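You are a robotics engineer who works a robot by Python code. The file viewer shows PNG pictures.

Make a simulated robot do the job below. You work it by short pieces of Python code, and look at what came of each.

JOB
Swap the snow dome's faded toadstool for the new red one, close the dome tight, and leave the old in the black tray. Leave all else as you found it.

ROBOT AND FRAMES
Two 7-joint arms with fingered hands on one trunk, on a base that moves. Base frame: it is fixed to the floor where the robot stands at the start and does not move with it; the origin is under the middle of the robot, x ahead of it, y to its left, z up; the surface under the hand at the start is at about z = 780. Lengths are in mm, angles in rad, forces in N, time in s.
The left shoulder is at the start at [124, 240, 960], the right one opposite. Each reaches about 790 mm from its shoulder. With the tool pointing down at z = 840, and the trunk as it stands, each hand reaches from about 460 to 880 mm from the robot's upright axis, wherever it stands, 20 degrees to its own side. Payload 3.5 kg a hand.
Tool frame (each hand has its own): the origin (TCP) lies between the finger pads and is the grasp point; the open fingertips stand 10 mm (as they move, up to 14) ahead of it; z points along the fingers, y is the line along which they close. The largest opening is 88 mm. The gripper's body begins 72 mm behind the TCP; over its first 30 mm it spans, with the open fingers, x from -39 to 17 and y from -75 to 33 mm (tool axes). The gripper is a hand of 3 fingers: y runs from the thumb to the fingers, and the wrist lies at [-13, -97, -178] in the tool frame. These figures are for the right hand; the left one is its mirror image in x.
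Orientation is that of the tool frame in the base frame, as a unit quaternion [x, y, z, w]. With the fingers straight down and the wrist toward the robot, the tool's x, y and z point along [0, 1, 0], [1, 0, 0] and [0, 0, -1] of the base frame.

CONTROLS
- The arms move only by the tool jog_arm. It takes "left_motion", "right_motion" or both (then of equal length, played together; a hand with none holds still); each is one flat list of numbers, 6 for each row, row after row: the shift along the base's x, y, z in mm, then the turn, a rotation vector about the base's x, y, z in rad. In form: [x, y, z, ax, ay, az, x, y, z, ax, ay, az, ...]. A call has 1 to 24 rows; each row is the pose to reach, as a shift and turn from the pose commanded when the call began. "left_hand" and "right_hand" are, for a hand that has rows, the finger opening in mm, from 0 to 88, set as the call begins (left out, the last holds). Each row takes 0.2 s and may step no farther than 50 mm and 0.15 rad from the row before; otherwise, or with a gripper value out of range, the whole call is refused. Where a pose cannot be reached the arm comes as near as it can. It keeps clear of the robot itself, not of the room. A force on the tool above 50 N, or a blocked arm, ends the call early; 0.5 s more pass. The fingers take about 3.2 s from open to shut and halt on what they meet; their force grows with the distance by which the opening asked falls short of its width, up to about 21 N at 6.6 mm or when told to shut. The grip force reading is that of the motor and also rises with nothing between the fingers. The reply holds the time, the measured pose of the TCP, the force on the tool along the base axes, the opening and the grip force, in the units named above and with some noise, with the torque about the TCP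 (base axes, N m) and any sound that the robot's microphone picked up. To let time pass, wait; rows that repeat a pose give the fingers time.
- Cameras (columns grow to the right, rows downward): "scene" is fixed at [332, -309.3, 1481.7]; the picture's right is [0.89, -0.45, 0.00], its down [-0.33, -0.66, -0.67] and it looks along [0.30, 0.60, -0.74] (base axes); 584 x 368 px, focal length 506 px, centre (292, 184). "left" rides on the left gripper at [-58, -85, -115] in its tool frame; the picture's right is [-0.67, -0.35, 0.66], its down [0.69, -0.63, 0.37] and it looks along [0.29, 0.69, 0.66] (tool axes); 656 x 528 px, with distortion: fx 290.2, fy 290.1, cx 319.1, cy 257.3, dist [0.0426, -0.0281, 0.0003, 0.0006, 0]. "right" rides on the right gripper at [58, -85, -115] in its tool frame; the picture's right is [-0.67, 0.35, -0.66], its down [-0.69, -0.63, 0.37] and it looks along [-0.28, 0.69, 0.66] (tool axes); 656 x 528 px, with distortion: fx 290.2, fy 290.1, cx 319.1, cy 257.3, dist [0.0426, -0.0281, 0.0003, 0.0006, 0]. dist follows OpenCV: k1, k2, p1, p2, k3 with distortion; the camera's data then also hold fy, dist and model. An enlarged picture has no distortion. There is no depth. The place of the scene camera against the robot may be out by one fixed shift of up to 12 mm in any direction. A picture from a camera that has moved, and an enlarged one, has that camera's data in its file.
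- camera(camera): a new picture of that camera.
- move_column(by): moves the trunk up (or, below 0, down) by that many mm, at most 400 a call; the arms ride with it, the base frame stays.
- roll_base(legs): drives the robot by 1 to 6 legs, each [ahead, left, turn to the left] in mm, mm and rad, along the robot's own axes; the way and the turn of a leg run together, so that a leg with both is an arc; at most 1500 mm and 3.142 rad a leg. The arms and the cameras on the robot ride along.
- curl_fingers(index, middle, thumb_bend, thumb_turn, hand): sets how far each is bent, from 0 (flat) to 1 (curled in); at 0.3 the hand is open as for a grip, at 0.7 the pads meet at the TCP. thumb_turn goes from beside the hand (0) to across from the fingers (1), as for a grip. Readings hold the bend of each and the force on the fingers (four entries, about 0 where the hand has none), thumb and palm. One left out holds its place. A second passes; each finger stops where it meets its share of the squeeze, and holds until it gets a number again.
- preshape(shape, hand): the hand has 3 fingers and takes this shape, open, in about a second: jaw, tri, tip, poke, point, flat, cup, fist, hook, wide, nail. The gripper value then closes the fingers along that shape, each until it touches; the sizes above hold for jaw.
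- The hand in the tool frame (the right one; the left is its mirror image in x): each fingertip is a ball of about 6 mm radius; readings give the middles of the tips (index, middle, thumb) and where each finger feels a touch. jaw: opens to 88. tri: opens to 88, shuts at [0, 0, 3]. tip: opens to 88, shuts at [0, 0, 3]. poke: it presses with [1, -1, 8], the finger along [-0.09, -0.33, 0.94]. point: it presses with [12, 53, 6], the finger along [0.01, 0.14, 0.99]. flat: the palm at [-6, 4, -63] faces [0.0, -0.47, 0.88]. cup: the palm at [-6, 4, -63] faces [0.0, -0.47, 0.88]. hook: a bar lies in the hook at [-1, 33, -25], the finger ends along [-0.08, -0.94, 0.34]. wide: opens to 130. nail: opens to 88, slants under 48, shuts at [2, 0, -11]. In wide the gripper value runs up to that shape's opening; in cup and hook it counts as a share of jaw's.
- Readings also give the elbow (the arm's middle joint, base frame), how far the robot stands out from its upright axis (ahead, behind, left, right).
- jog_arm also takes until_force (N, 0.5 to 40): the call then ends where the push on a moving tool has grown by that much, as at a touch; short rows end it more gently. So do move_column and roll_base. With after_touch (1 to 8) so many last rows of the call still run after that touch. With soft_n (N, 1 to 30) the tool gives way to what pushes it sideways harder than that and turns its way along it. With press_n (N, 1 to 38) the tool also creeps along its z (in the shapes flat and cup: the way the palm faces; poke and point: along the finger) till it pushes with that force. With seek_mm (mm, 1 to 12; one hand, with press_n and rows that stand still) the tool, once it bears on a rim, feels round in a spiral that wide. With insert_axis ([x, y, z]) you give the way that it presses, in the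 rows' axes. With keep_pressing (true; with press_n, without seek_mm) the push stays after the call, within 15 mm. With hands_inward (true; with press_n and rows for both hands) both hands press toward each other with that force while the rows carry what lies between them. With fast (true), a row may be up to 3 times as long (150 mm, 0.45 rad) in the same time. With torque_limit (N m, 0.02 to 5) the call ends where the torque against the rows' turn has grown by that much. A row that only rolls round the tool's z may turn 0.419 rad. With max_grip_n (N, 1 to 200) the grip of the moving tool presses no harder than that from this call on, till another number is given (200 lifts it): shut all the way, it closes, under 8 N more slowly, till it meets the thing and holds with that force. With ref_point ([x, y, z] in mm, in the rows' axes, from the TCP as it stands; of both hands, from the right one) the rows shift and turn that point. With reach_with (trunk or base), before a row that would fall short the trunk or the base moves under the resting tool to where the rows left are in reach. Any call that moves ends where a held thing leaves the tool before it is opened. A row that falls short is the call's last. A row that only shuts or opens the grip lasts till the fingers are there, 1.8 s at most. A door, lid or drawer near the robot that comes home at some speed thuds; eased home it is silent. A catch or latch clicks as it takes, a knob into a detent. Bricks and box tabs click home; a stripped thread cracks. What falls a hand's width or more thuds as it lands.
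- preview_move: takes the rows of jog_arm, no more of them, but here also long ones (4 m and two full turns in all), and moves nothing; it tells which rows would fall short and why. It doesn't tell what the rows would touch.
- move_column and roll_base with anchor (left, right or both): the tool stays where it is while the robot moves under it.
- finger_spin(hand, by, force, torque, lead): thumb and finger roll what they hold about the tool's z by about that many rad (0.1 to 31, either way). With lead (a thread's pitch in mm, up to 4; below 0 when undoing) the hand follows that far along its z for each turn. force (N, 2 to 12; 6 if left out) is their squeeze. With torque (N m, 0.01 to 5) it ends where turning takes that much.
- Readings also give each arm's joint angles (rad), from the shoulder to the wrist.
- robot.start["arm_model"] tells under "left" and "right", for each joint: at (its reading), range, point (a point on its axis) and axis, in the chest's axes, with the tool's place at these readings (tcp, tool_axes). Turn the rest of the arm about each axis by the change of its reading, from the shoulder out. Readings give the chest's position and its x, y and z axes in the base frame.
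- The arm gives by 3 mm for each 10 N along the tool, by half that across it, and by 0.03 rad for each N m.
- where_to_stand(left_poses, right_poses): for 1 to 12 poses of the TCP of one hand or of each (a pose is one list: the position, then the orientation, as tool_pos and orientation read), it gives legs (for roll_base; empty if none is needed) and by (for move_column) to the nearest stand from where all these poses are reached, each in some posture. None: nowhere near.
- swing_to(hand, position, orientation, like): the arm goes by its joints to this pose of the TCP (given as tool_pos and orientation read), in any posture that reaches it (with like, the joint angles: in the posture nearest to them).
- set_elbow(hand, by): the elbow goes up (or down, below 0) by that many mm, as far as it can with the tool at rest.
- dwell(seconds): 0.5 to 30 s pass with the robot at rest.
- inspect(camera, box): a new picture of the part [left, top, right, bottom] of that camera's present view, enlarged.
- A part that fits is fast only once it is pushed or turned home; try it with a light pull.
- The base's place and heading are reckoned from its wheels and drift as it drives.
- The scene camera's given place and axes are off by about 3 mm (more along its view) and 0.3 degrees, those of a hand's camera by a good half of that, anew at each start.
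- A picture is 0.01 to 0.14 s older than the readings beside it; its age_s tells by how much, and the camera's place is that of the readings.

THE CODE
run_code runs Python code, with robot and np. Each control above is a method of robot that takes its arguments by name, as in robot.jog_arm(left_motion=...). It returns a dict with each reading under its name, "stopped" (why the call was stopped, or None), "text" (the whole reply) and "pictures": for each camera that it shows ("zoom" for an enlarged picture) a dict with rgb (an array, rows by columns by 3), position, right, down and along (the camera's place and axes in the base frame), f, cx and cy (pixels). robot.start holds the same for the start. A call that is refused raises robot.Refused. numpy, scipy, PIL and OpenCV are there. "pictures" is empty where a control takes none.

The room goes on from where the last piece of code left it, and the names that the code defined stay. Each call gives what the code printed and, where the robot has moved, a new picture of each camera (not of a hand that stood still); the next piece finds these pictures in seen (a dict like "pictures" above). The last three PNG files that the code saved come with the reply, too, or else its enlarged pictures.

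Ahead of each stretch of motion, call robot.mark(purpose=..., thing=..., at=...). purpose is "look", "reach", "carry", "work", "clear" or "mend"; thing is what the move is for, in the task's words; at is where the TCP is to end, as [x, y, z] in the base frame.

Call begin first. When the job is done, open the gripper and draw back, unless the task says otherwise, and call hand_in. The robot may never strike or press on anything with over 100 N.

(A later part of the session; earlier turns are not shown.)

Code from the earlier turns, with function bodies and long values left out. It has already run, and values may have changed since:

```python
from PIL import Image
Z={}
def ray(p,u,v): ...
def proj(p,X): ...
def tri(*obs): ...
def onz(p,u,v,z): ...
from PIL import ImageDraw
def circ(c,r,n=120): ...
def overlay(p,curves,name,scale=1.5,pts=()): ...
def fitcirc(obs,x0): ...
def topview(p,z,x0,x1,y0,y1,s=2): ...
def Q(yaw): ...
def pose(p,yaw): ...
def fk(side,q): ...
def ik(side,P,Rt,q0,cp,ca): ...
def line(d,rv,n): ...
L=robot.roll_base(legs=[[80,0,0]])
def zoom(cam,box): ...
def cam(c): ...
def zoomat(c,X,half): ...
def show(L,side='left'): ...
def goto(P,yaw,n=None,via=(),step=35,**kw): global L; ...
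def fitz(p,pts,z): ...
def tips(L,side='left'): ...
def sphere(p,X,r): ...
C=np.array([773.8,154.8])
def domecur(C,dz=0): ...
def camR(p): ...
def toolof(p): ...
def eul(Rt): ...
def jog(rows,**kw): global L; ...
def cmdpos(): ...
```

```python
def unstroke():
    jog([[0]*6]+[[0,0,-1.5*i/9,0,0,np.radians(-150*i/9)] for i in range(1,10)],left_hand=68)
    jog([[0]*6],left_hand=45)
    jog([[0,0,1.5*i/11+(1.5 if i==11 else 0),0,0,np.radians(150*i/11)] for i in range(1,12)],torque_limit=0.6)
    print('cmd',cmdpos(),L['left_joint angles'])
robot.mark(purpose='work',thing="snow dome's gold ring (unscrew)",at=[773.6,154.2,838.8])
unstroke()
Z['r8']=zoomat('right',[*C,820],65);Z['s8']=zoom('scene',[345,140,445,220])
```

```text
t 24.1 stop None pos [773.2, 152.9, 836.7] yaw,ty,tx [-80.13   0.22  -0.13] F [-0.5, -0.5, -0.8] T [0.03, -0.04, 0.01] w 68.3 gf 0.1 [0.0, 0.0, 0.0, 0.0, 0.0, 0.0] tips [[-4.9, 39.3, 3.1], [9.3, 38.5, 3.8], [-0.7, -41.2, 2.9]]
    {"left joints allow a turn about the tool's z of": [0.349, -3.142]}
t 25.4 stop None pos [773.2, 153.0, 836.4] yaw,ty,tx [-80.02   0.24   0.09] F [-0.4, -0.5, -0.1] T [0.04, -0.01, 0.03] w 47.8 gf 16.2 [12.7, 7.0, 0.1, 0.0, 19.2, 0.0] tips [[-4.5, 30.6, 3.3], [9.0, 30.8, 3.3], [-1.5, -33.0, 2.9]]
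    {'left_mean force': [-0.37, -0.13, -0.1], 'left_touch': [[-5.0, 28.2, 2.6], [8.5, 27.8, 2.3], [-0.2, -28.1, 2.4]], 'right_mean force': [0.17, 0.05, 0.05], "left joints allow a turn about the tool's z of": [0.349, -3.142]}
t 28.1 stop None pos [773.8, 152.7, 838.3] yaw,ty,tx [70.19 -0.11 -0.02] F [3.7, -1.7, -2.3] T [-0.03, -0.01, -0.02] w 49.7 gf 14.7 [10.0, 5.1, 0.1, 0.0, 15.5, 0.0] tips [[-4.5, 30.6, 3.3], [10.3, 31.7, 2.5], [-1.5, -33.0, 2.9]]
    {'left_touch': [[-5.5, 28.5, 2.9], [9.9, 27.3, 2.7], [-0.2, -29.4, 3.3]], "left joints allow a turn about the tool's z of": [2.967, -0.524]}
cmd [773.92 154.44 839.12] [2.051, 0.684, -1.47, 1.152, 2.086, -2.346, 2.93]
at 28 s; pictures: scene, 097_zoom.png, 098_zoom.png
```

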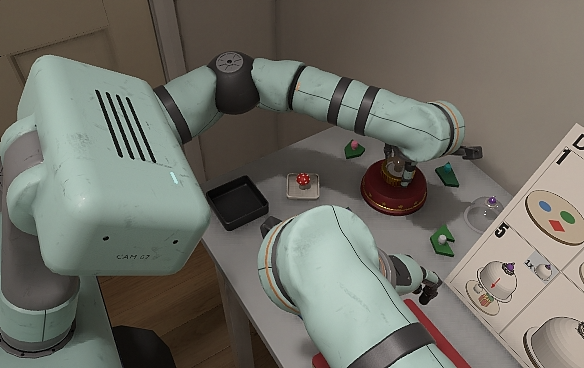

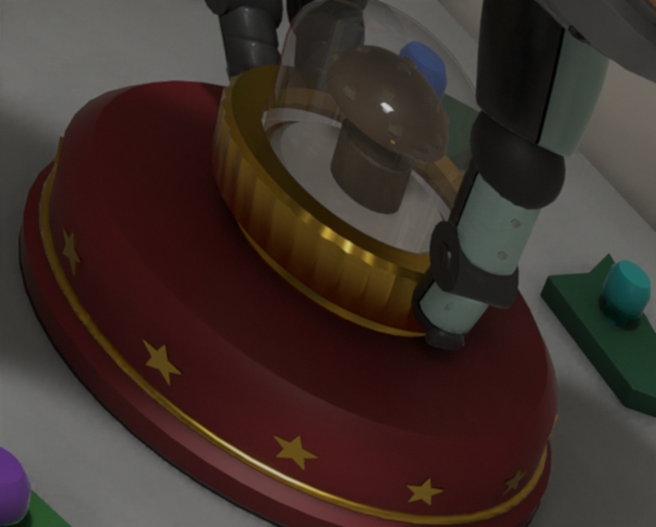

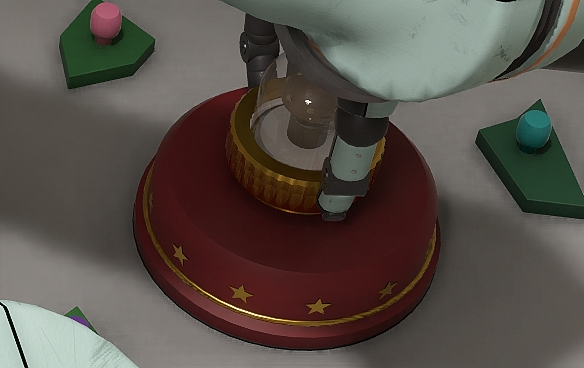

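```python
ims=[Image.fromarray(Z[k]['rgb']).crop((215,30,325,235)).resize((330,615),Image.LANCZOS) for k in ('s5','s6','s7','s8')]
W=Image.new('RGB',(1320,615))
for i,m in enumerate(ims): W.paste(m,(330*i,0))
d=ImageDraw.Draw(W)
for y in range(0,615,50): d.line([0,y,1320,y],fill=(0,255,255));d.text((0,y),str(y))
W.save('cmp.png')
ims=[Image.fromarray(Z[k]['rgb']).crop((200,40,420,350)).resize((660,930),Image.LANCZOS) for k in ('r7','r8')]
W=Image.new('RGB',(1320,930))
for i,m in enumerate(ims): W.paste(m,(660*i,0))
d=ImageDraw.Draw(W)
for y in range(0,930,50): d.line([0,y,1320,y],fill=(0,255,255));d.text((0,y),str(y))
W.save('cmp2.png')
for k in('s8','r8'): print(3*np.diff(proj(Z[k],np.array([[755,135,836],[755,135,837]])),axis=0))
```

```text
[[ 1.21 -5.38]]
[[  3.36 -10.51]]
at 28 s; pictures: cmp.png, cmp2.png
```

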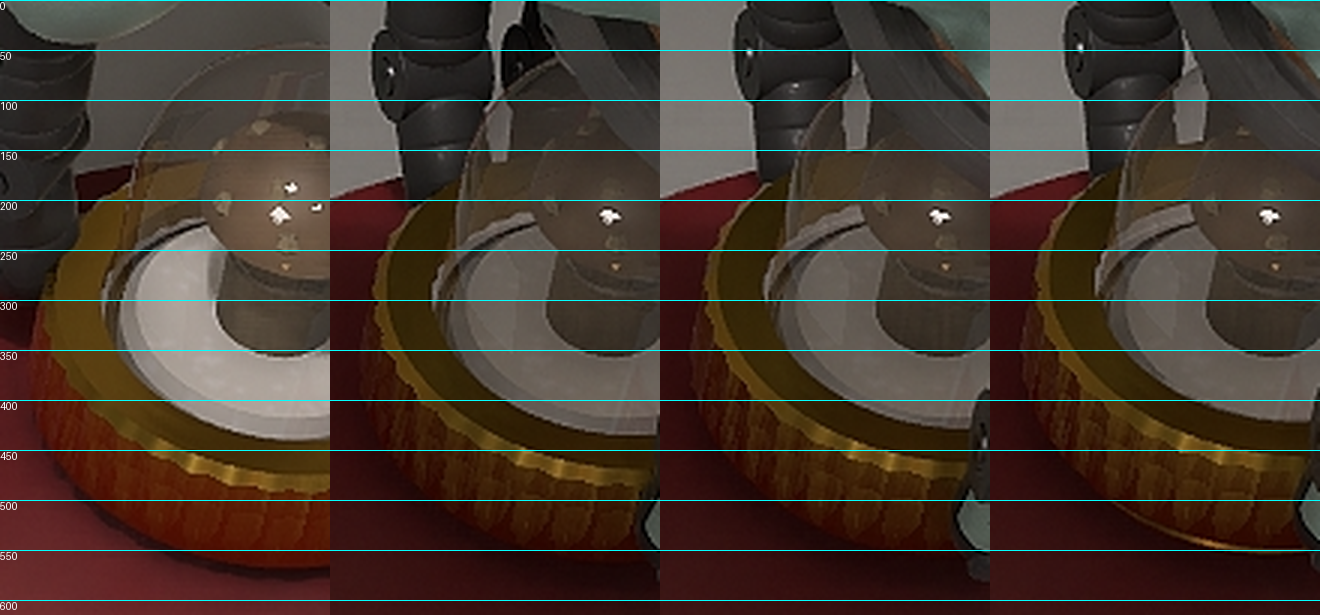

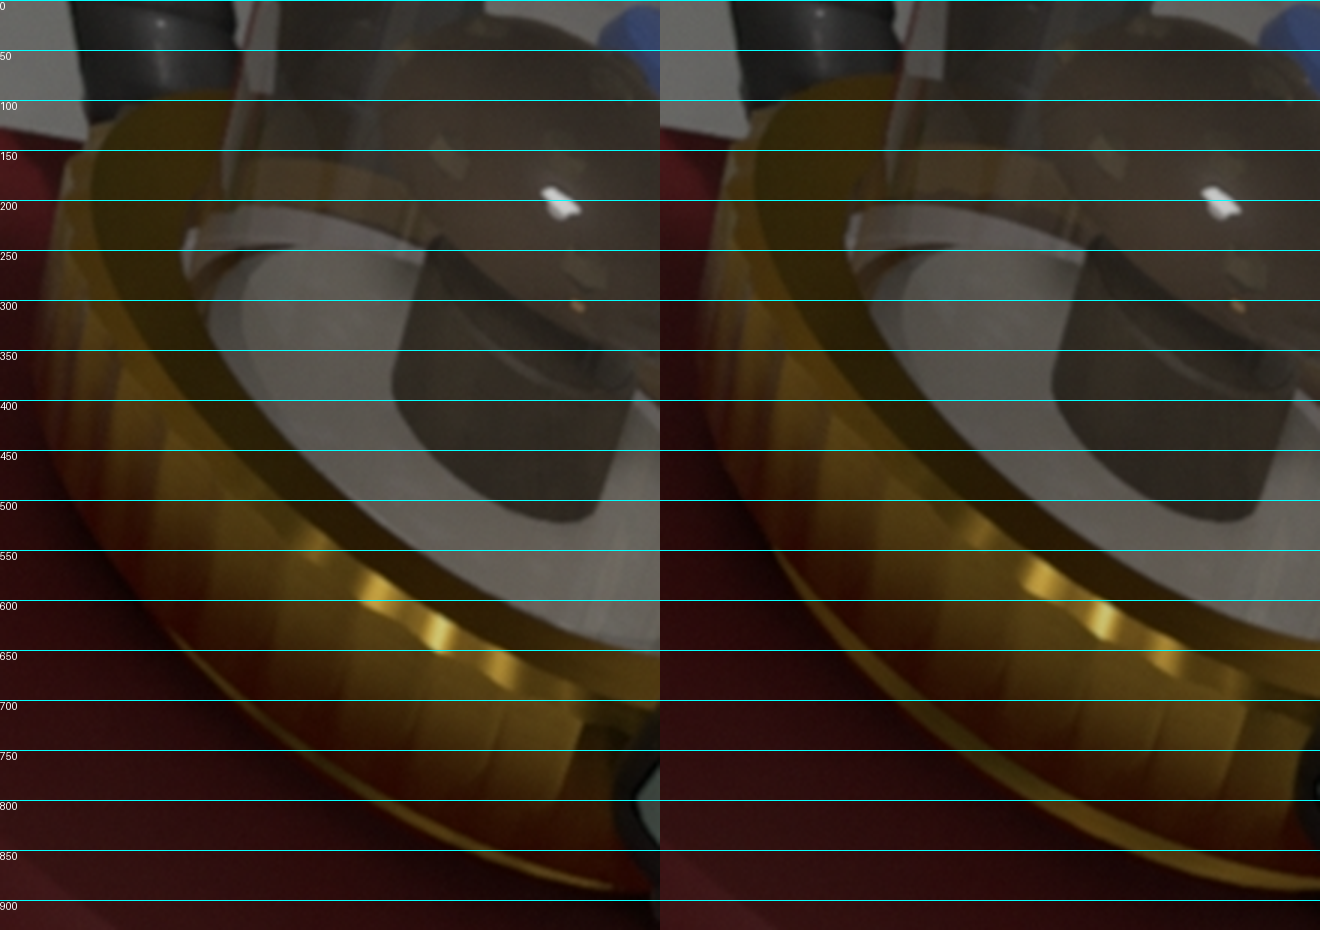

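```python
robot.mark(purpose='work',thing="snow dome's gold ring (unscrew)",at=[774.3,154.2,840.5])
jog([[0]*6]+[[0,0.8*i/9,-1.7*i/9,0,0,np.radians(-150*i/9)] for i in range(1,10)],left_hand=68)
jog([[0]*6],left_hand=45)
jog([[0.6*i/11,-0.8*i/11,1.4*i/11+(1.8 if i==11 else 0),0,0,np.radians(150*i/11)] for i in range(1,12)],torque_limit=0.6)
print('cmd',cmdpos(),L['left_joint angles'])
Z['r9']=zoomat('right',[*C,820],65);Z['s9']=zoom('scene',[345,140,445,220])
```

```text
t 31.8 stop None pos [773.0, 154.1, 838.6] yaw,ty,tx [-80.02  -0.04  -0.46] F [-0.3, -0.5, -0.8] T [0.02, -0.04, 0.04] w 69.4 gf 0.0 [0.1, 0.0, 0.0, 0.1, 0.0, 0.0] tips [[-5.1, 39.5, 3.4], [9.9, 39.6, 3.8], [-0.1, -41.3, 3.3]]
    {"left joints allow a turn about the tool's z of": [0.349, -3.142]}
t 33.1 stop None pos [772.9, 154.0, 838.1] yaw,ty,tx [-79.79   0.1   -0.12] F [0.2, -0.8, 0.2] T [0.0, 0.01, 0.0] w 48.0 gf 16.4 [12.7, 7.5, 0.0, 0.0, 19.2, 0.0] tips [[-5.8, 31.3, 2.6], [9.7, 30.6, 3.1], [-1.7, -32.1, 3.6]]
    {'left_mean force': [-0.36, -0.62, -0.02], 'left_touch': [[-5.4, 27.6, 3.3], [8.4, 28.0, 2.3], [-0.1, -27.8, 2.8]], 'right_mean force': [-0.01, 0.03, 0.05], "left joints allow a turn about the tool's z of": [0.349, -3.142]}
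t 35.8 stop None pos [775.4, 152.7, 839.3] yaw,ty,tx [70.08  0.02 -0.11] F [1.9, 0.6, -3.9] T [0.06, -0.05, -0.08] w 50.5 gf 16.3 [9.0, 5.3, 0.0, 0.0, 13.0, 0.0] tips [[-4.9, 30.8, 4.0], [9.0, 30.5, 4.1], [0.3, -33.6, 3.2]]
    {'left_touch': [[-3.7, 27.9, 3.3], [8.2, 28.3, 4.4], [0.1, -28.5, 2.8]], "left joints allow a turn about the tool's z of": [2.967, -0.524]}
cmd [774.57 154.6  840.79] [2.053, 0.681, -1.468, 1.141, 2.086, -2.344, 2.918]
at 36 s; pictures: scene, 107_zoom.png, 108_zoom.png
```

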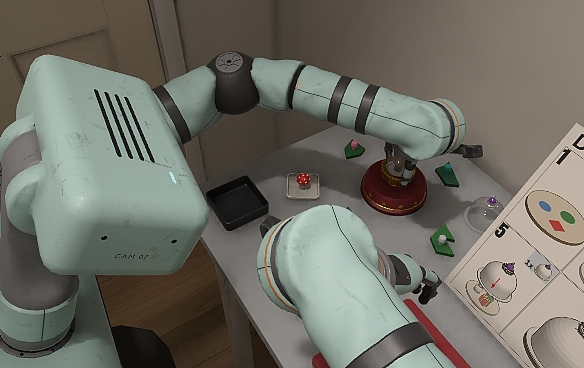

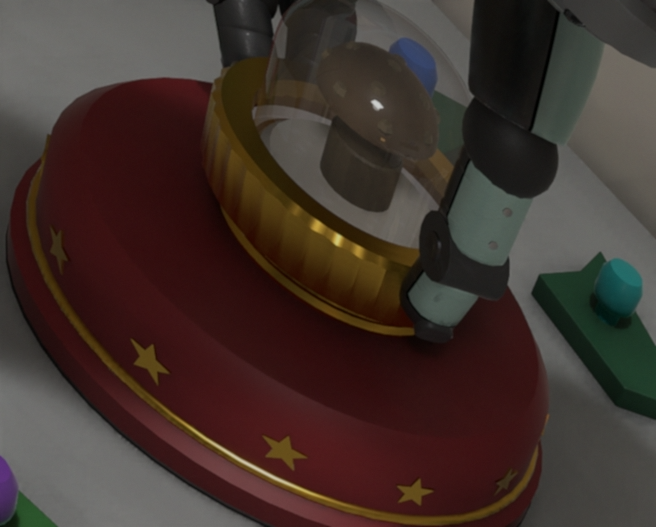

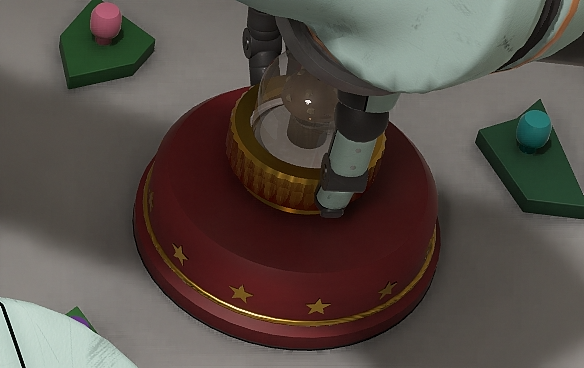

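```python
def unstroke():
    jog([[0]*6]+[[-0.6*i/9,0.5*i/9,-2.0*i/9,0,0,np.radians(-150*i/9)] for i in range(1,10)],left_hand=68)
    jog([[0]*6],left_hand=45)
    jog([[0.8*i/11,-0.5*i/11,1.4*i/11+(1.8 if i==11 else 0),0,0,np.radians(150*i/11)] for i in range(1,12)],torque_limit=0.6)
    print('cmd',cmdpos(),L['left_joint angles'])
robot.mark(purpose='work',thing="snow dome's gold ring (unscrew)",at=[774.7,154.4,842])
unstroke()
Z['r10']=zoomat('right',[*C,820],65);Z['s10']=zoom('scene',[345,140,445,220])
```

```text
t 39.9 stop None pos [774.7, 154.1, 837.4] yaw,ty,tx [-80.48   0.45  -0.15] F [0.0, 0.0, -0.7] T [0.03, 0.02, -0.02] w 69.0 gf 0.0 [0.0, 0.0, 0.0, 0.0, 0.1, 0.1] tips [[-4.8, 39.1, 2.7], [9.3, 40.2, 3.3], [-0.2, -41.4, 3.0]]
    {"left joints allow a turn about the tool's z of": [0.349, -3.142]}
t 41.0 stop None pos [774.8, 154.0, 837.8] yaw,ty,tx [-79.9    0.35   0.08] F [0.0, 0.5, -0.2] T [-0.01, 0.04, 0.07] w 51.2 gf 21.4 [13.4, 5.5, 0.0, 0.0, 19.6, 0.0] tips [[-5.0, 31.6, 4.1], [9.4, 31.0, 3.1], [0.1, -30.9, 2.9]]
    {'left_mean force': [0.19, -0.05, -0.05], 'left_touch': [[-5.0, 29.0, 3.0], [7.7, 28.3, 2.9], [0.5, -27.4, 3.5]], 'right_mean force': [0.13, -0.01, -0.11], "left joints allow a turn about the tool's z of": [0.349, -3.142]}
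t 43.6 stop None pos [773.5, 154.4, 842.8] yaw,ty,tx [70.3  -0.25  0.07] F [0.8, 0.2, -0.9] T [0.02, -0.01, -0.01] w 49.8 gf 15.5 [9.4, 3.9, 0.0, 0.1, 13.3, 0.0] tips [[-5.7, 32.0, 3.2], [8.7, 30.6, 3.0], [0.1, -32.3, 2.3]]
    {'left_touch': [[-5.4, 27.9, 2.7], [7.9, 26.9, 2.8], [-1.2, -28.4, 2.7]], "left joints allow a turn about the tool's z of": [2.967, -0.524]}
cmd [774.33 154.47 841.81] [2.058, 0.682, -1.477, 1.143, 2.094, -2.346, 2.927]
at 44 s; pictures: scene, 117_zoom.png, 118_zoom.png
```

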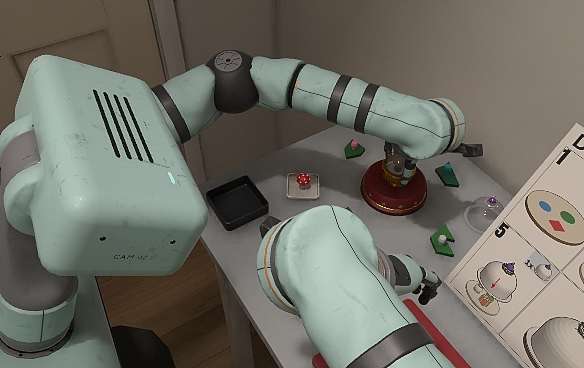

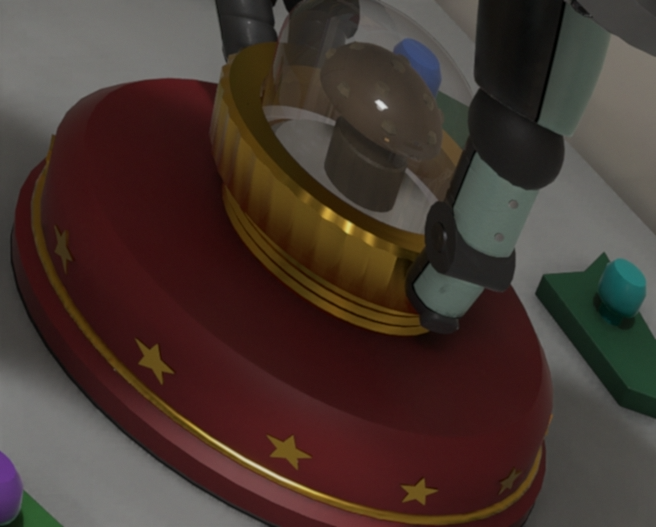

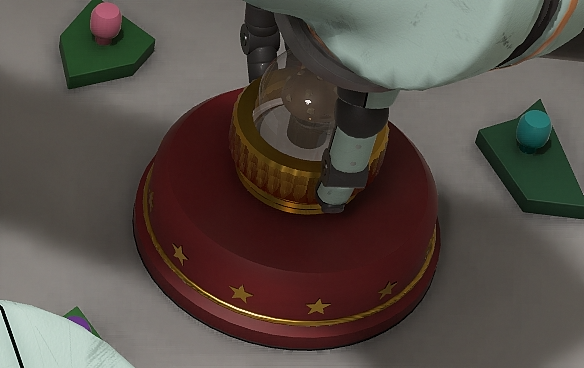

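```python
FREE=dict(cmd=np.array([774.4,154.4,841.9]),yaw=70,L=L)
Z['a10']=zoom('left',[250,220,450,400])
robot.mark(purpose='carry',thing="glass dome",at=[698,290,794])
jog([[0,0,4*i,0,0,0] for i in range(1,4)],until_force=4)
if L['stopped'] is None and abs(L['left_ft_force'][2])<3:
    jog([[0,0,12*i,0,0,0] for i in range(1,5)])
Z['a11']=zoom('left',[250,220,450,400])
Z['s11']=zoom('scene',[345,130,445,210]);Z['r11']=zoomat('right',[*C,830],50)
Image.fromarray(Z['a11']['rgb']).save('o1.png');Image.fromarray(Z['r11']['rgb']).save('o2.png')
topview(Z['l_all'],782,420,900,0,400,2).save('top.png')
```

```text
t 44.7 stop None pos [775.1, 153.9, 851.7] yaw,ty,tx [70.19 -0.13  0.09] F [0.5, 0.2, -1.5] T [0.01, -0.03, 0.04] w 49.7 gf 14.6 [10.6, 4.0, 0.0, 0.0, 14.3, 0.1] tips [[-5.5, 30.8, 2.8], [8.7, 30.6, 3.0], [0.1, -32.3, 2.3]]
    {'left_touch': [[-4.8, 27.3, 2.7], [8.2, 27.3, 3.2], [-0.5, -28.0, 3.1]], "left joints allow a turn about the tool's z of": [2.967, -0.524]}
t 46.0 stop None pos [774.3, 153.9, 902.3] yaw,ty,tx [70.19 -0.13  0.09] F [0.1, -0.7, -0.3] T [-0.01, -0.01, 0.0] w 49.7 gf 15.3 [10.4, 4.0, 0.0, 0.0, 14.1, 0.0] tips [[-5.5, 30.8, 2.8], [8.7, 30.6, 3.0], [0.1, -32.3, 2.3]]
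    {'left_touch': [[-4.2, 28.4, 2.9], [7.6, 27.7, 3.3], [0.2, -28.7, 2.5]], "left joints allow a turn about the tool's z of": [2.967, -0.349]}
at 46 s; pictures: scene, left, o1.png, o2.png, top.png
```

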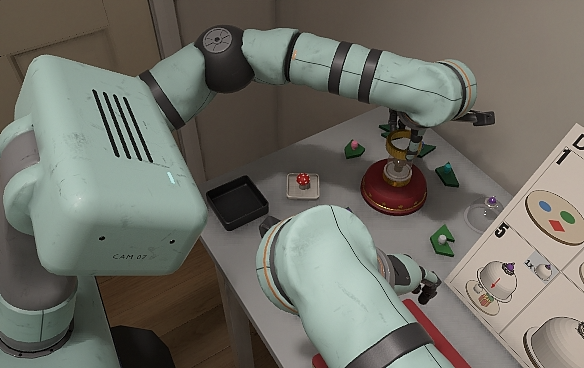

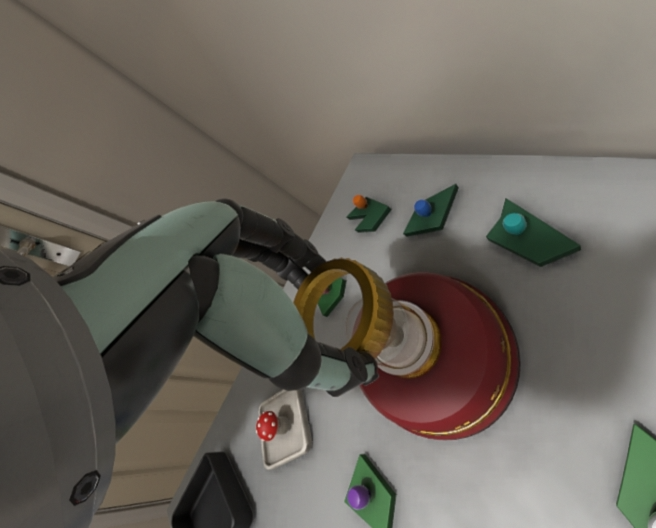

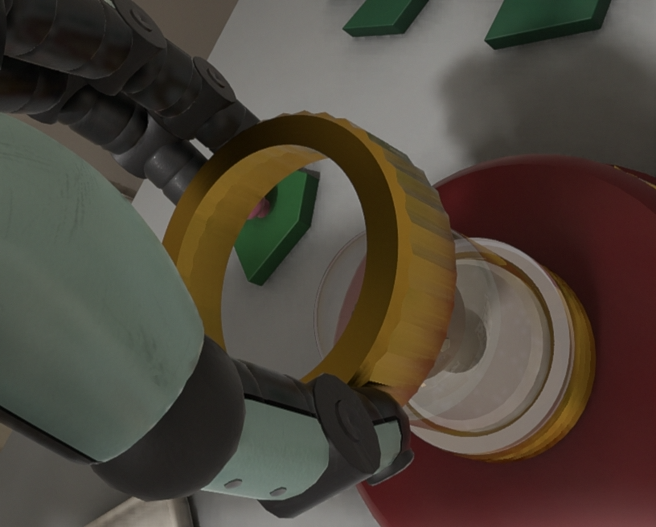

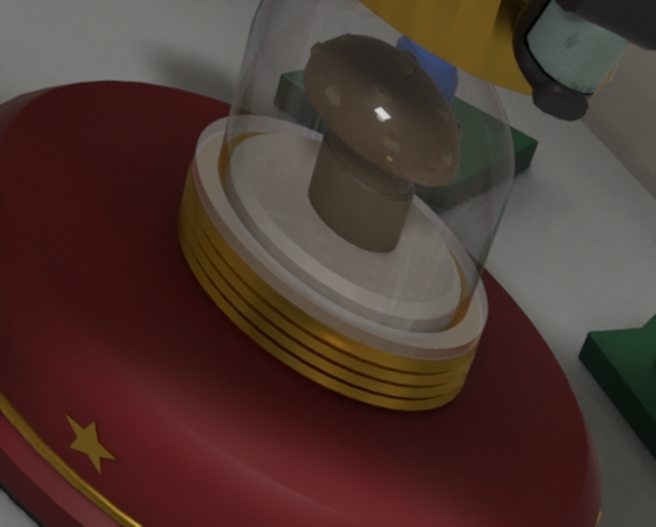

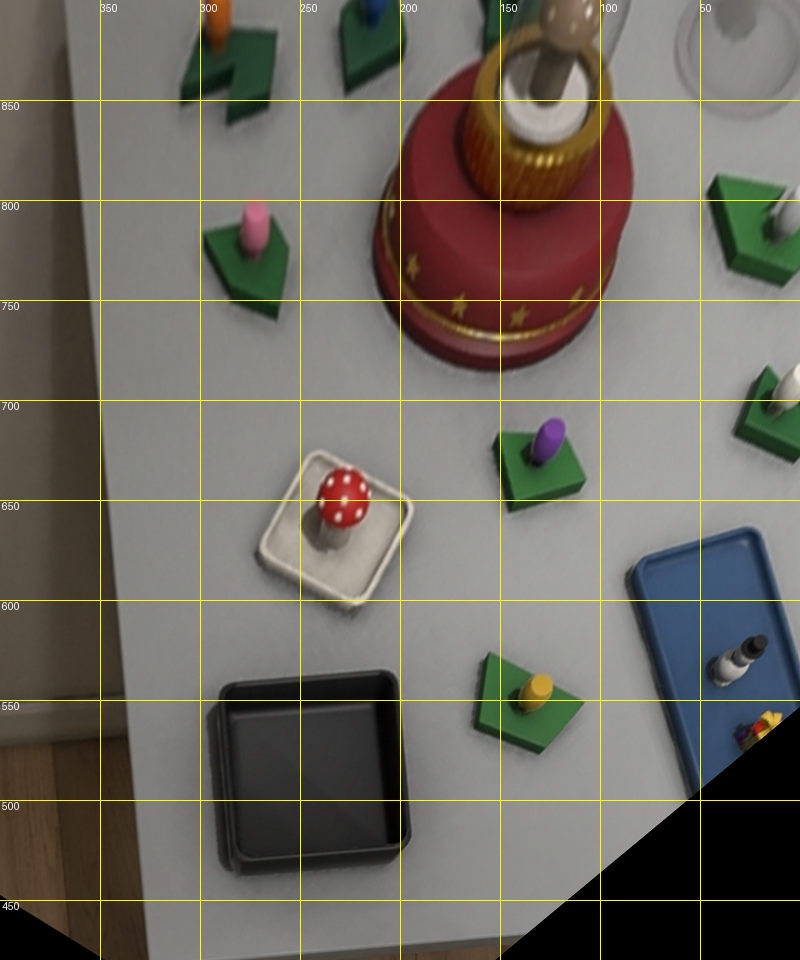

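```python
YAW=70
def goto(P,yaw=None,n=None,via=(),step=30,turn_by=1.0,**kw):
    global L,YAW
    p=cmdpos();dy=0 if yaw is None else np.radians(yaw-YAW)
    pts=np.array([p,*via,P],float);s=np.r_[0,np.cumsum(np.linalg.norm(np.diff(pts,axis=0),axis=1))]
    if n is None: n=int(max(1,np.ceil(s[-1]/step),np.ceil(abs(dy)/0.135/turn_by)))
    rows=[]
    for i in range(1,n+1):
        q=np.array([np.interp(s[-1]*i/n,s,pts[:,k]) for k in range(3)]);rows.append([*(q-p),0,0,dy*min(1,i/n/turn_by)])
    jog(rows,**kw)
    if yaw is not None: YAW=yaw
    return L
RING=np.array([695.,294.])
robot.mark(purpose='carry',thing="snow dome's gold ring",at=[695,294,794])
goto([*RING,810],20,via=[[735,225,898],[705,277,872],[*RING,840]],step=25)
Z['b1']=zoom('left',[200,170,520,440])
```

```text
t 48.2 stop None pos [695.8, 296.3, 811.4] yaw,ty,tx [20.04  0.07 -0.09] F [-0.2, 1.0, -1.8] T [-0.02, 0.0, -0.01] w 49.7 gf 14.8 [10.4, 3.8, 0.0, 0.0, 14.1, 0.1] tips [[-5.5, 30.8, 2.8], [8.7, 30.6, 3.0], [0.1, -32.3, 2.3]]
    {'left_touch': [[-5.0, 28.1, 2.4], [8.9, 26.8, 2.3], [-0.8, -27.7, 3.3]], "left joints allow a turn about the tool's z of": [2.269, -1.396]}
at 48 s; pictures: scene, left, 132_zoom.png
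```

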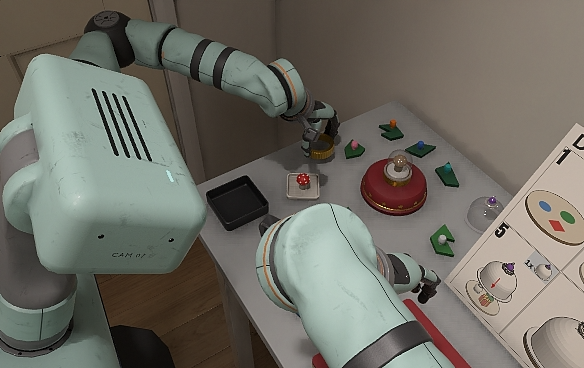

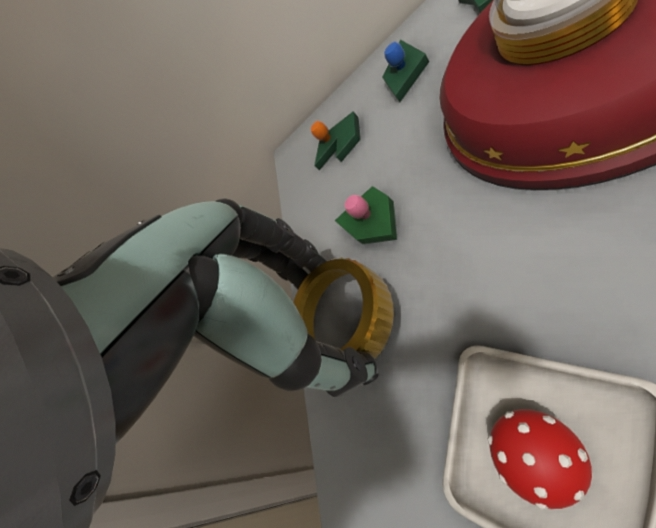

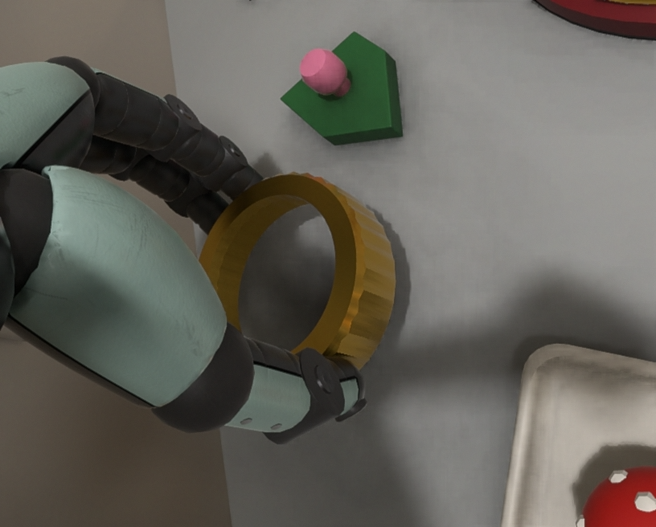

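```python
Z['n1']=zoomat('left',[627,234,805],25)
jog([[0,0,-z,0,0,0] for z in (5,10,13,15,16.5,18,19.5,21)],until_force=2.5)
RINGSET=cmdpos();print(RINGSET)
if L['stopped']:
    robot.mark(purpose='clear',thing="snow dome's gold ring",at=[695,294,830])
    jog([[0]*6],left_hand=68)
Z['b2']=zoom('left',[200,170,520,440])
Z['r12']=zoomat('right',[*C,835],45);Z['s12']=zoom('scene',[368,143,430,195])
g=[circ([*C,834],24),circ([*C,835],20.5),circ([*C,850],20.5),circ([*C,858],20.5),circ([*C,821],24.5)]
overlay(Z['r12'],g,'o1.png');overlay(Z['s12'],g,'o2.png');Image.fromarray(Z['b2']['rgb']).save('o3.png')
```

```text
t 50.2 stop stopped in row 8 (left hand): the force on the tool changed by as much as was asked; the commanded pose now lies on the row's line, as far along as the tool got pos [694.4, 293.9, 793.0] yaw,ty,tx [20.04 -0.03 -0.16] F [-0.3, -0.2, 0.0] T [0.02, -0.03, -0.02] w 48.8 gf 14.8 [10.1, 4.2, 0.0, 0.0, 13.8, 0.1] tips [[-4.0, 31.7, 2.3], [8.7, 30.6, 3.0], [0.1, -32.3, 2.3]]
    {'left_touch': [[-4.0, 28.0, 2.7], [8.1, 27.8, 3.2], [-0.2, -28.6, 2.4]], "left joints allow a turn about the tool's z of": [2.443, -0.873], 'stopped in row 8 (left hand)': "the force on the tool changed by as much as was asked; the commanded pose now lies on the row's line, as far along as the tool got"}
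[695.26 293.97 792.21]
t 51.5 stop None pos [694.3, 294.0, 793.0] yaw,ty,tx [20.04 -0.03 -0.16] F [0.4, -1.3, -0.6] T [0.0, -0.01, 0.02] w 68.3 gf 0.0 [0.0, 0.1, 0.0, 0.1, 0.1, 0.1] tips [[-5.1, 40.2, 2.6], [8.6, 39.7, 3.3], [0.2, -41.0, 2.5]]
    {'left_mean force': [0.17, -0.09, 0.15], 'right_mean force': [-0.14, 0.3, -0.17], "left joints allow a turn about the tool's z of": [2.443, -0.873]}
at 51 s; pictures: scene, left, o1.png, o2.png, o3.png
```

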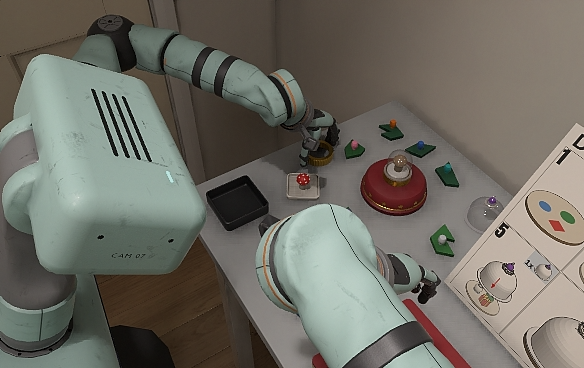

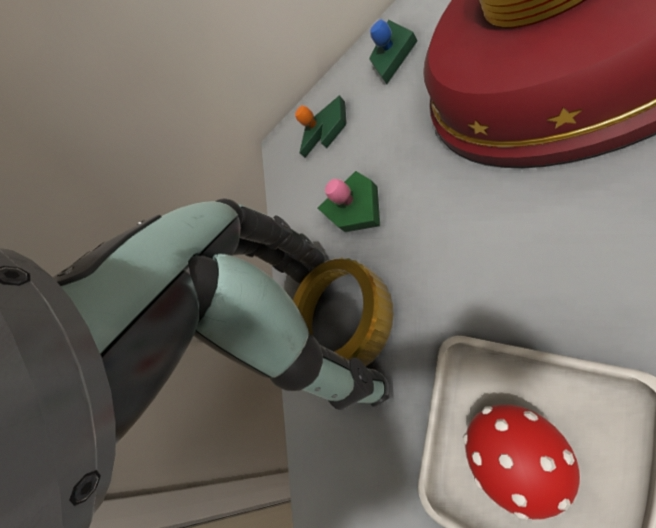

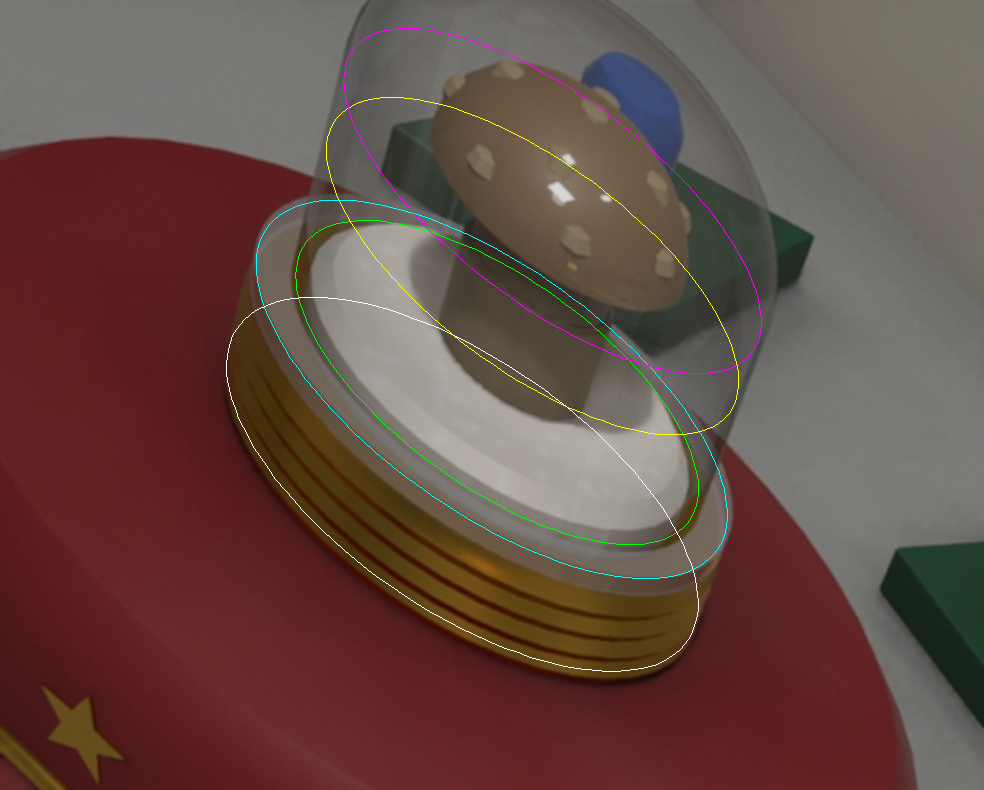

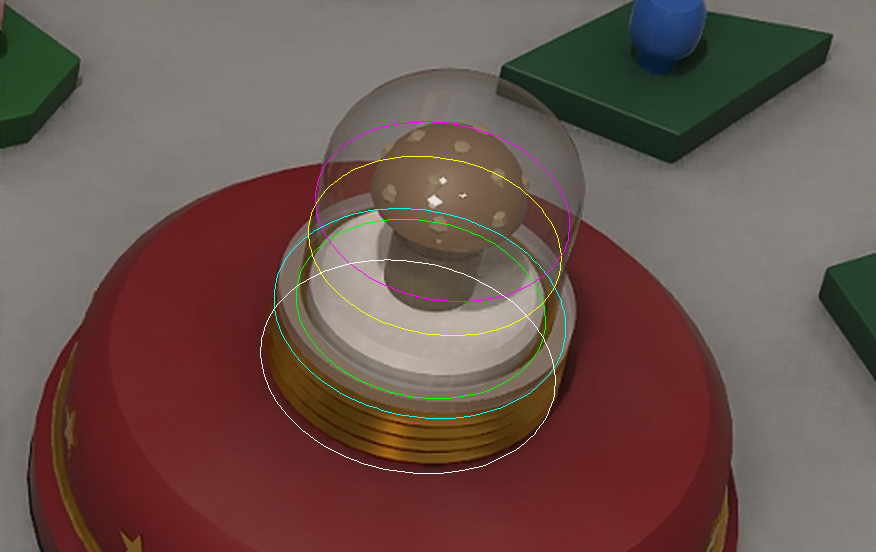

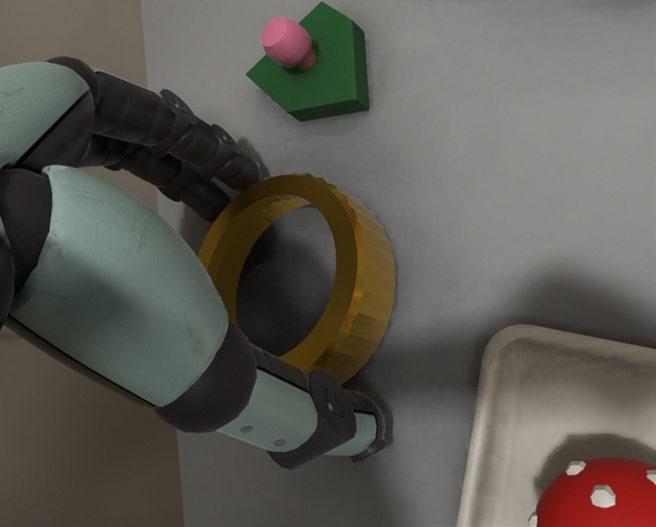

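```python
Z['n2']=zoomat('left',[627,234,805],25)
C=np.array([774.0,154.7])
robot.mark(purpose='reach',thing="glass dome",at=[774,154.7,850])
goto([*C,850],-30,via=[[*RING,830],[715,258,878],[755,188,898],[*C,893]],step=22,turn_by=0.8,left_hand=62)
print(cmdpos())
Z['g1']=zoom('left',[250,220,450,400]);Z['r13']=zoomat('right',[*C,835],50)
g=[circ([*C,834],24.5),circ([*C,847],21),circ([*C,821],24.5)]
overlay(Z['g1'],g+[sphere(Z['g1'],X,6) for X in tips(L)],'o1.png');overlay(Z['r13'],g+[sphere(Z['r13'],X,6) for X in tips(L)],'o2.png')
```

```text
t 54.5 stop None pos [774.5, 155.8, 851.5] yaw,ty,tx [-30.16   0.    -0.  ] F [-0.7, -1.1, 0.3] T [0.0, 0.01, 0.0] w 61.9 gf 0.1 [0.1, 0.0, 0.1, 0.1, 0.0, 0.1] tips [[-5.1, 36.1, 4.3], [8.5, 37.3, 3.2], [0.5, -38.3, 1.2]]
    {"left joints allow a turn about the tool's z of": [1.222, -2.269]}
[773.9  154.75 850.23]
at 54 s; pictures: scene, left, o1.png, o2.png
```

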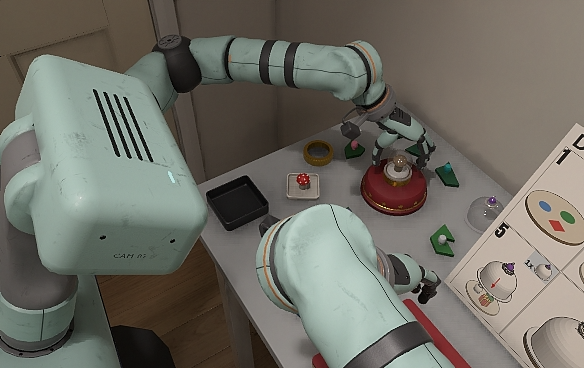

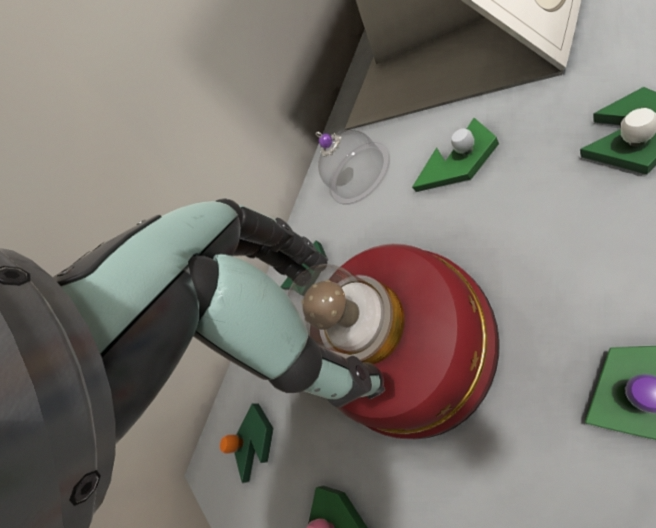

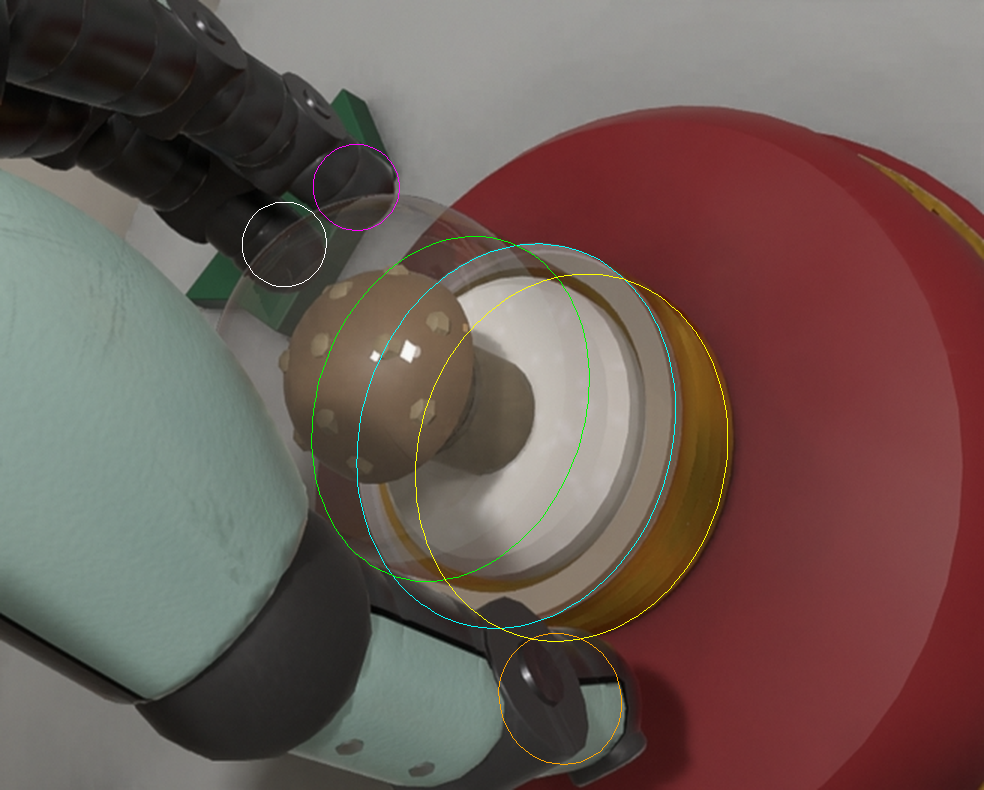

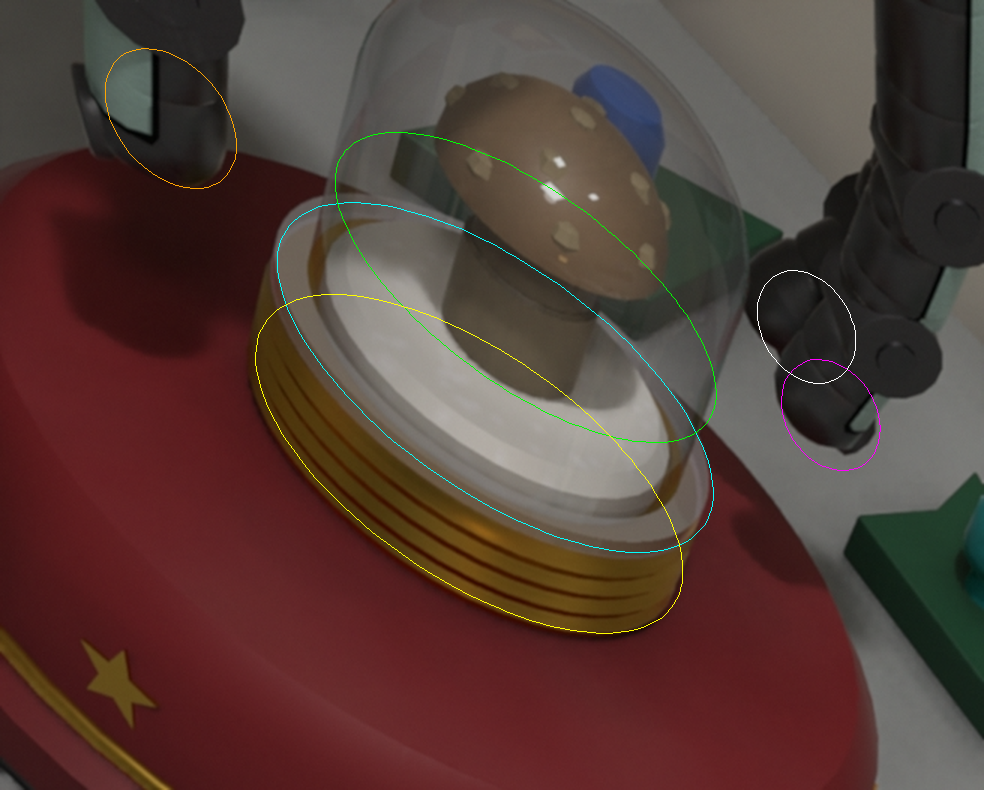

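```python
jog([[-0.5,-0.9,0,0,0,0]]*2,left_hand=28,max_grip_n=9)
GLASS0=cmdpos();GL=L;print(GLASS0)
Z['g2']=zoom('left',[250,220,450,400])
robot.mark(purpose='carry',thing="glass dome",at=[692,70,799])
if L['left_finger forces'][4]>1.5:
    jog([[0,0,4*i,0,0,0] for i in range(1,4)],until_force=4)
Z['g3']=zoom('left',[250,220,450,400]);Z['r14']=zoomat('right',[*C,835],50)
```

```text
t 55.3 stop None pos [773.6, 154.9, 850.5] yaw,ty,tx [-30.16   0.    -0.  ] F [0.9, -0.8, 0.6] T [0.0, 0.02, -0.01] w 36.7 gf 6.0 [1.6, 1.4, 0.0, 0.0, 1.9, 0.1] tips [[-4.4, 25.0, 3.8], [9.6, 23.6, 4.0], [-1.1, -26.4, 3.3]]
    {'left_touch': [[-3.0, 20.9, 3.5], [7.1, 20.6, 3.3], [-1.1, -19.7, 3.3]], "left joints allow a turn about the tool's z of": [1.222, -2.269]}
[773.69 153.65 850.37]
t 56.2 stop None pos [773.4, 154.1, 861.6] yaw,ty,tx [-30.16   0.    -0.  ] F [-0.8, -0.8, -1.2] T [-0.01, 0.01, -0.02] w 35.2 gf 9.1 [4.8, 3.0, 0.0, 0.1, 8.2, 0.0] tips [[-5.4, 24.1, 3.7], [9.8, 22.3, 3.0], [0.6, -25.6, 2.6]]
    {'left_touch': [[-3.9, 19.6, 3.8], [8.2, 18.8, 3.1], [-0.1, -20.4, 1.9]], "left joints allow a turn about the tool's z of": [1.222, -2.269]}
at 56 s; pictures: scene, left, 163_zoom.png, 165_zoom.png, 167_zoom.png
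```

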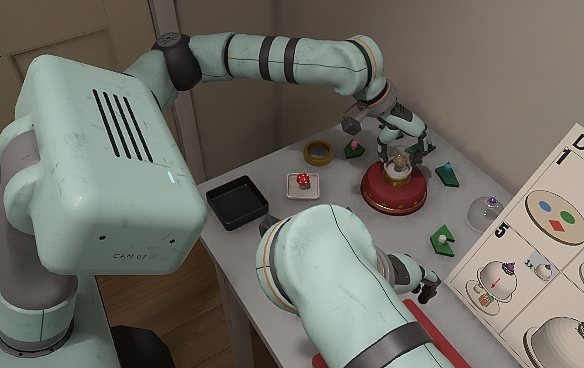

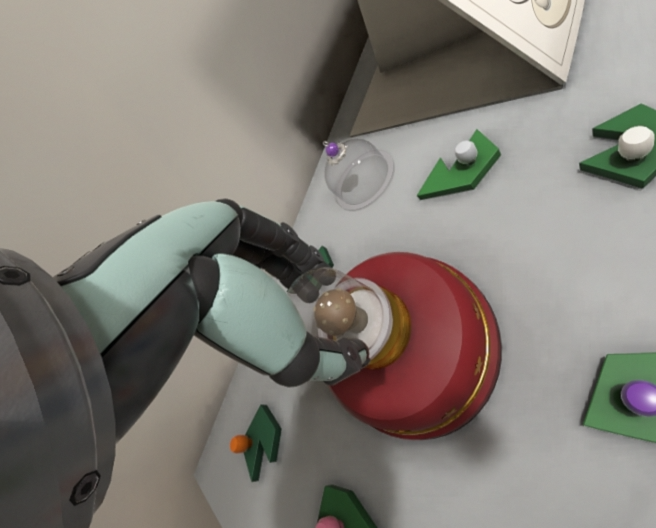

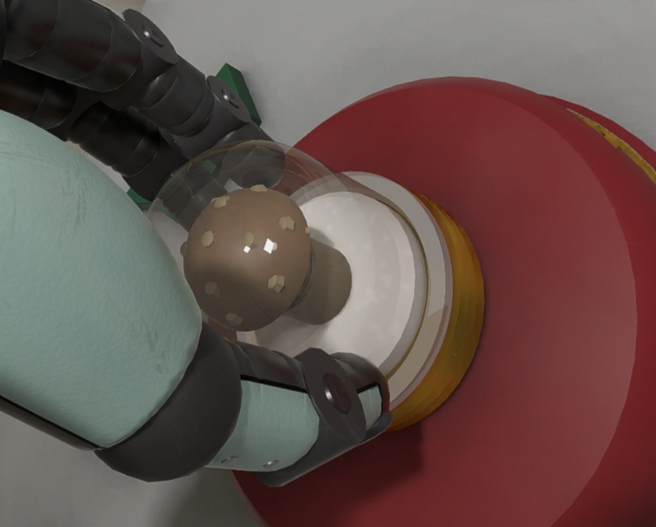

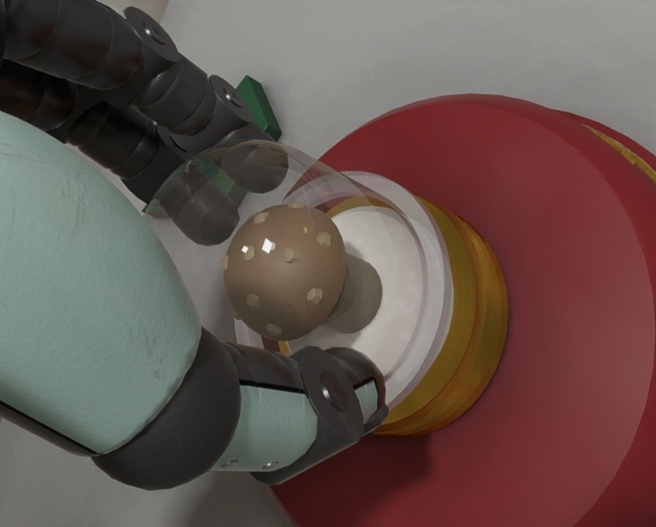

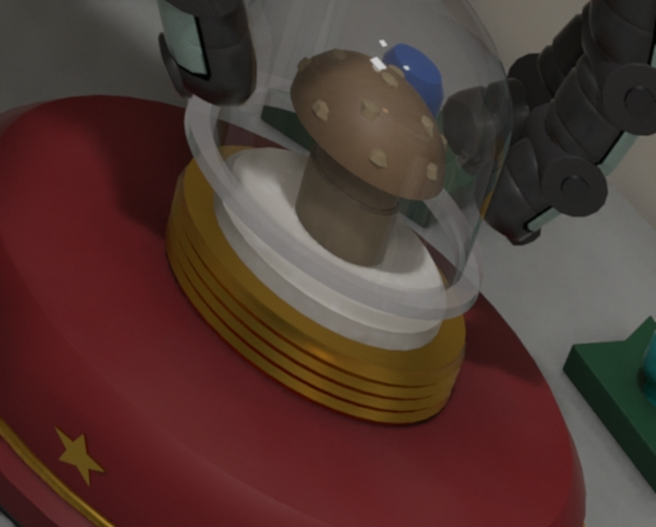

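```python
GP=np.array([692.,70.])
goto([*GP,811],via=[[*GLASS0[:2],900],[745,125,901],[702,80,872],[*GP,840]],step=19)
jog([[0,0,-z,0,0,0] for z in (4,7,9,10.5,12,13.5,15)],until_force=2.5)
GLASSSET=cmdpos();print(GLASSSET)
Z['g4']=zoom('left',[250,220,450,400]);Z['r15']=zoomat('right',[*GP,800],55);Z['r16']=zoomat('right',[*C,845],30)
```

```text
t 59.1 stop None pos [692.5, 70.8, 811.4] yaw,ty,tx [-30.16   0.    -0.  ] F [-0.3, -0.1, 0.0] T [-0.06, 0.01, 0.0] w 35.2 gf 8.6 [4.7, 3.0, 0.1, 0.1, 8.2, 0.1] tips [[-5.4, 24.1, 3.7], [9.8, 22.3, 3.0], [0.6, -25.6, 2.6]]
    {'left_touch': [[-3.7, 20.2, 4.7], [8.3, 18.4, 3.2], [0.4, -21.5, 2.0]], "left joints allow a turn about the tool's z of": [1.92, -2.094]}
t 60.9 stop stopped in row 7 (left hand): the force on the tool changed by as much as was asked; the commanded pose now lies on the row's line, as far along as the tool got pos [691.4, 71.5, 799.7] yaw,ty,tx [-30.16   0.    -0.  ] F [-0.9, -0.5, 1.7] T [0.0, 0.01, -0.03] w 35.8 gf 9.2 [5.7, 3.7, 0.0, 0.0, 8.6, 0.1] tips [[-5.4, 23.6, 3.2], [9.0, 23.6, 3.5], [-1.5, -25.1, 1.8]]
    {'left_touch': [[-4.3, 19.6, 3.8], [7.8, 18.7, 3.0], [-1.0, -21.1, 2.2]], "left joints allow a turn about the tool's z of": [1.92, -2.094], 'stopped in row 7 (left hand)': "the force on the tool changed by as much as was asked; the commanded pose now lies on the row's line, as far along as the tool got"}
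[691.83  70.43 799.5 ]
at 61 s; pictures: scene, left, 177_zoom.png, 179_zoom.png, 181_zoom.png
```

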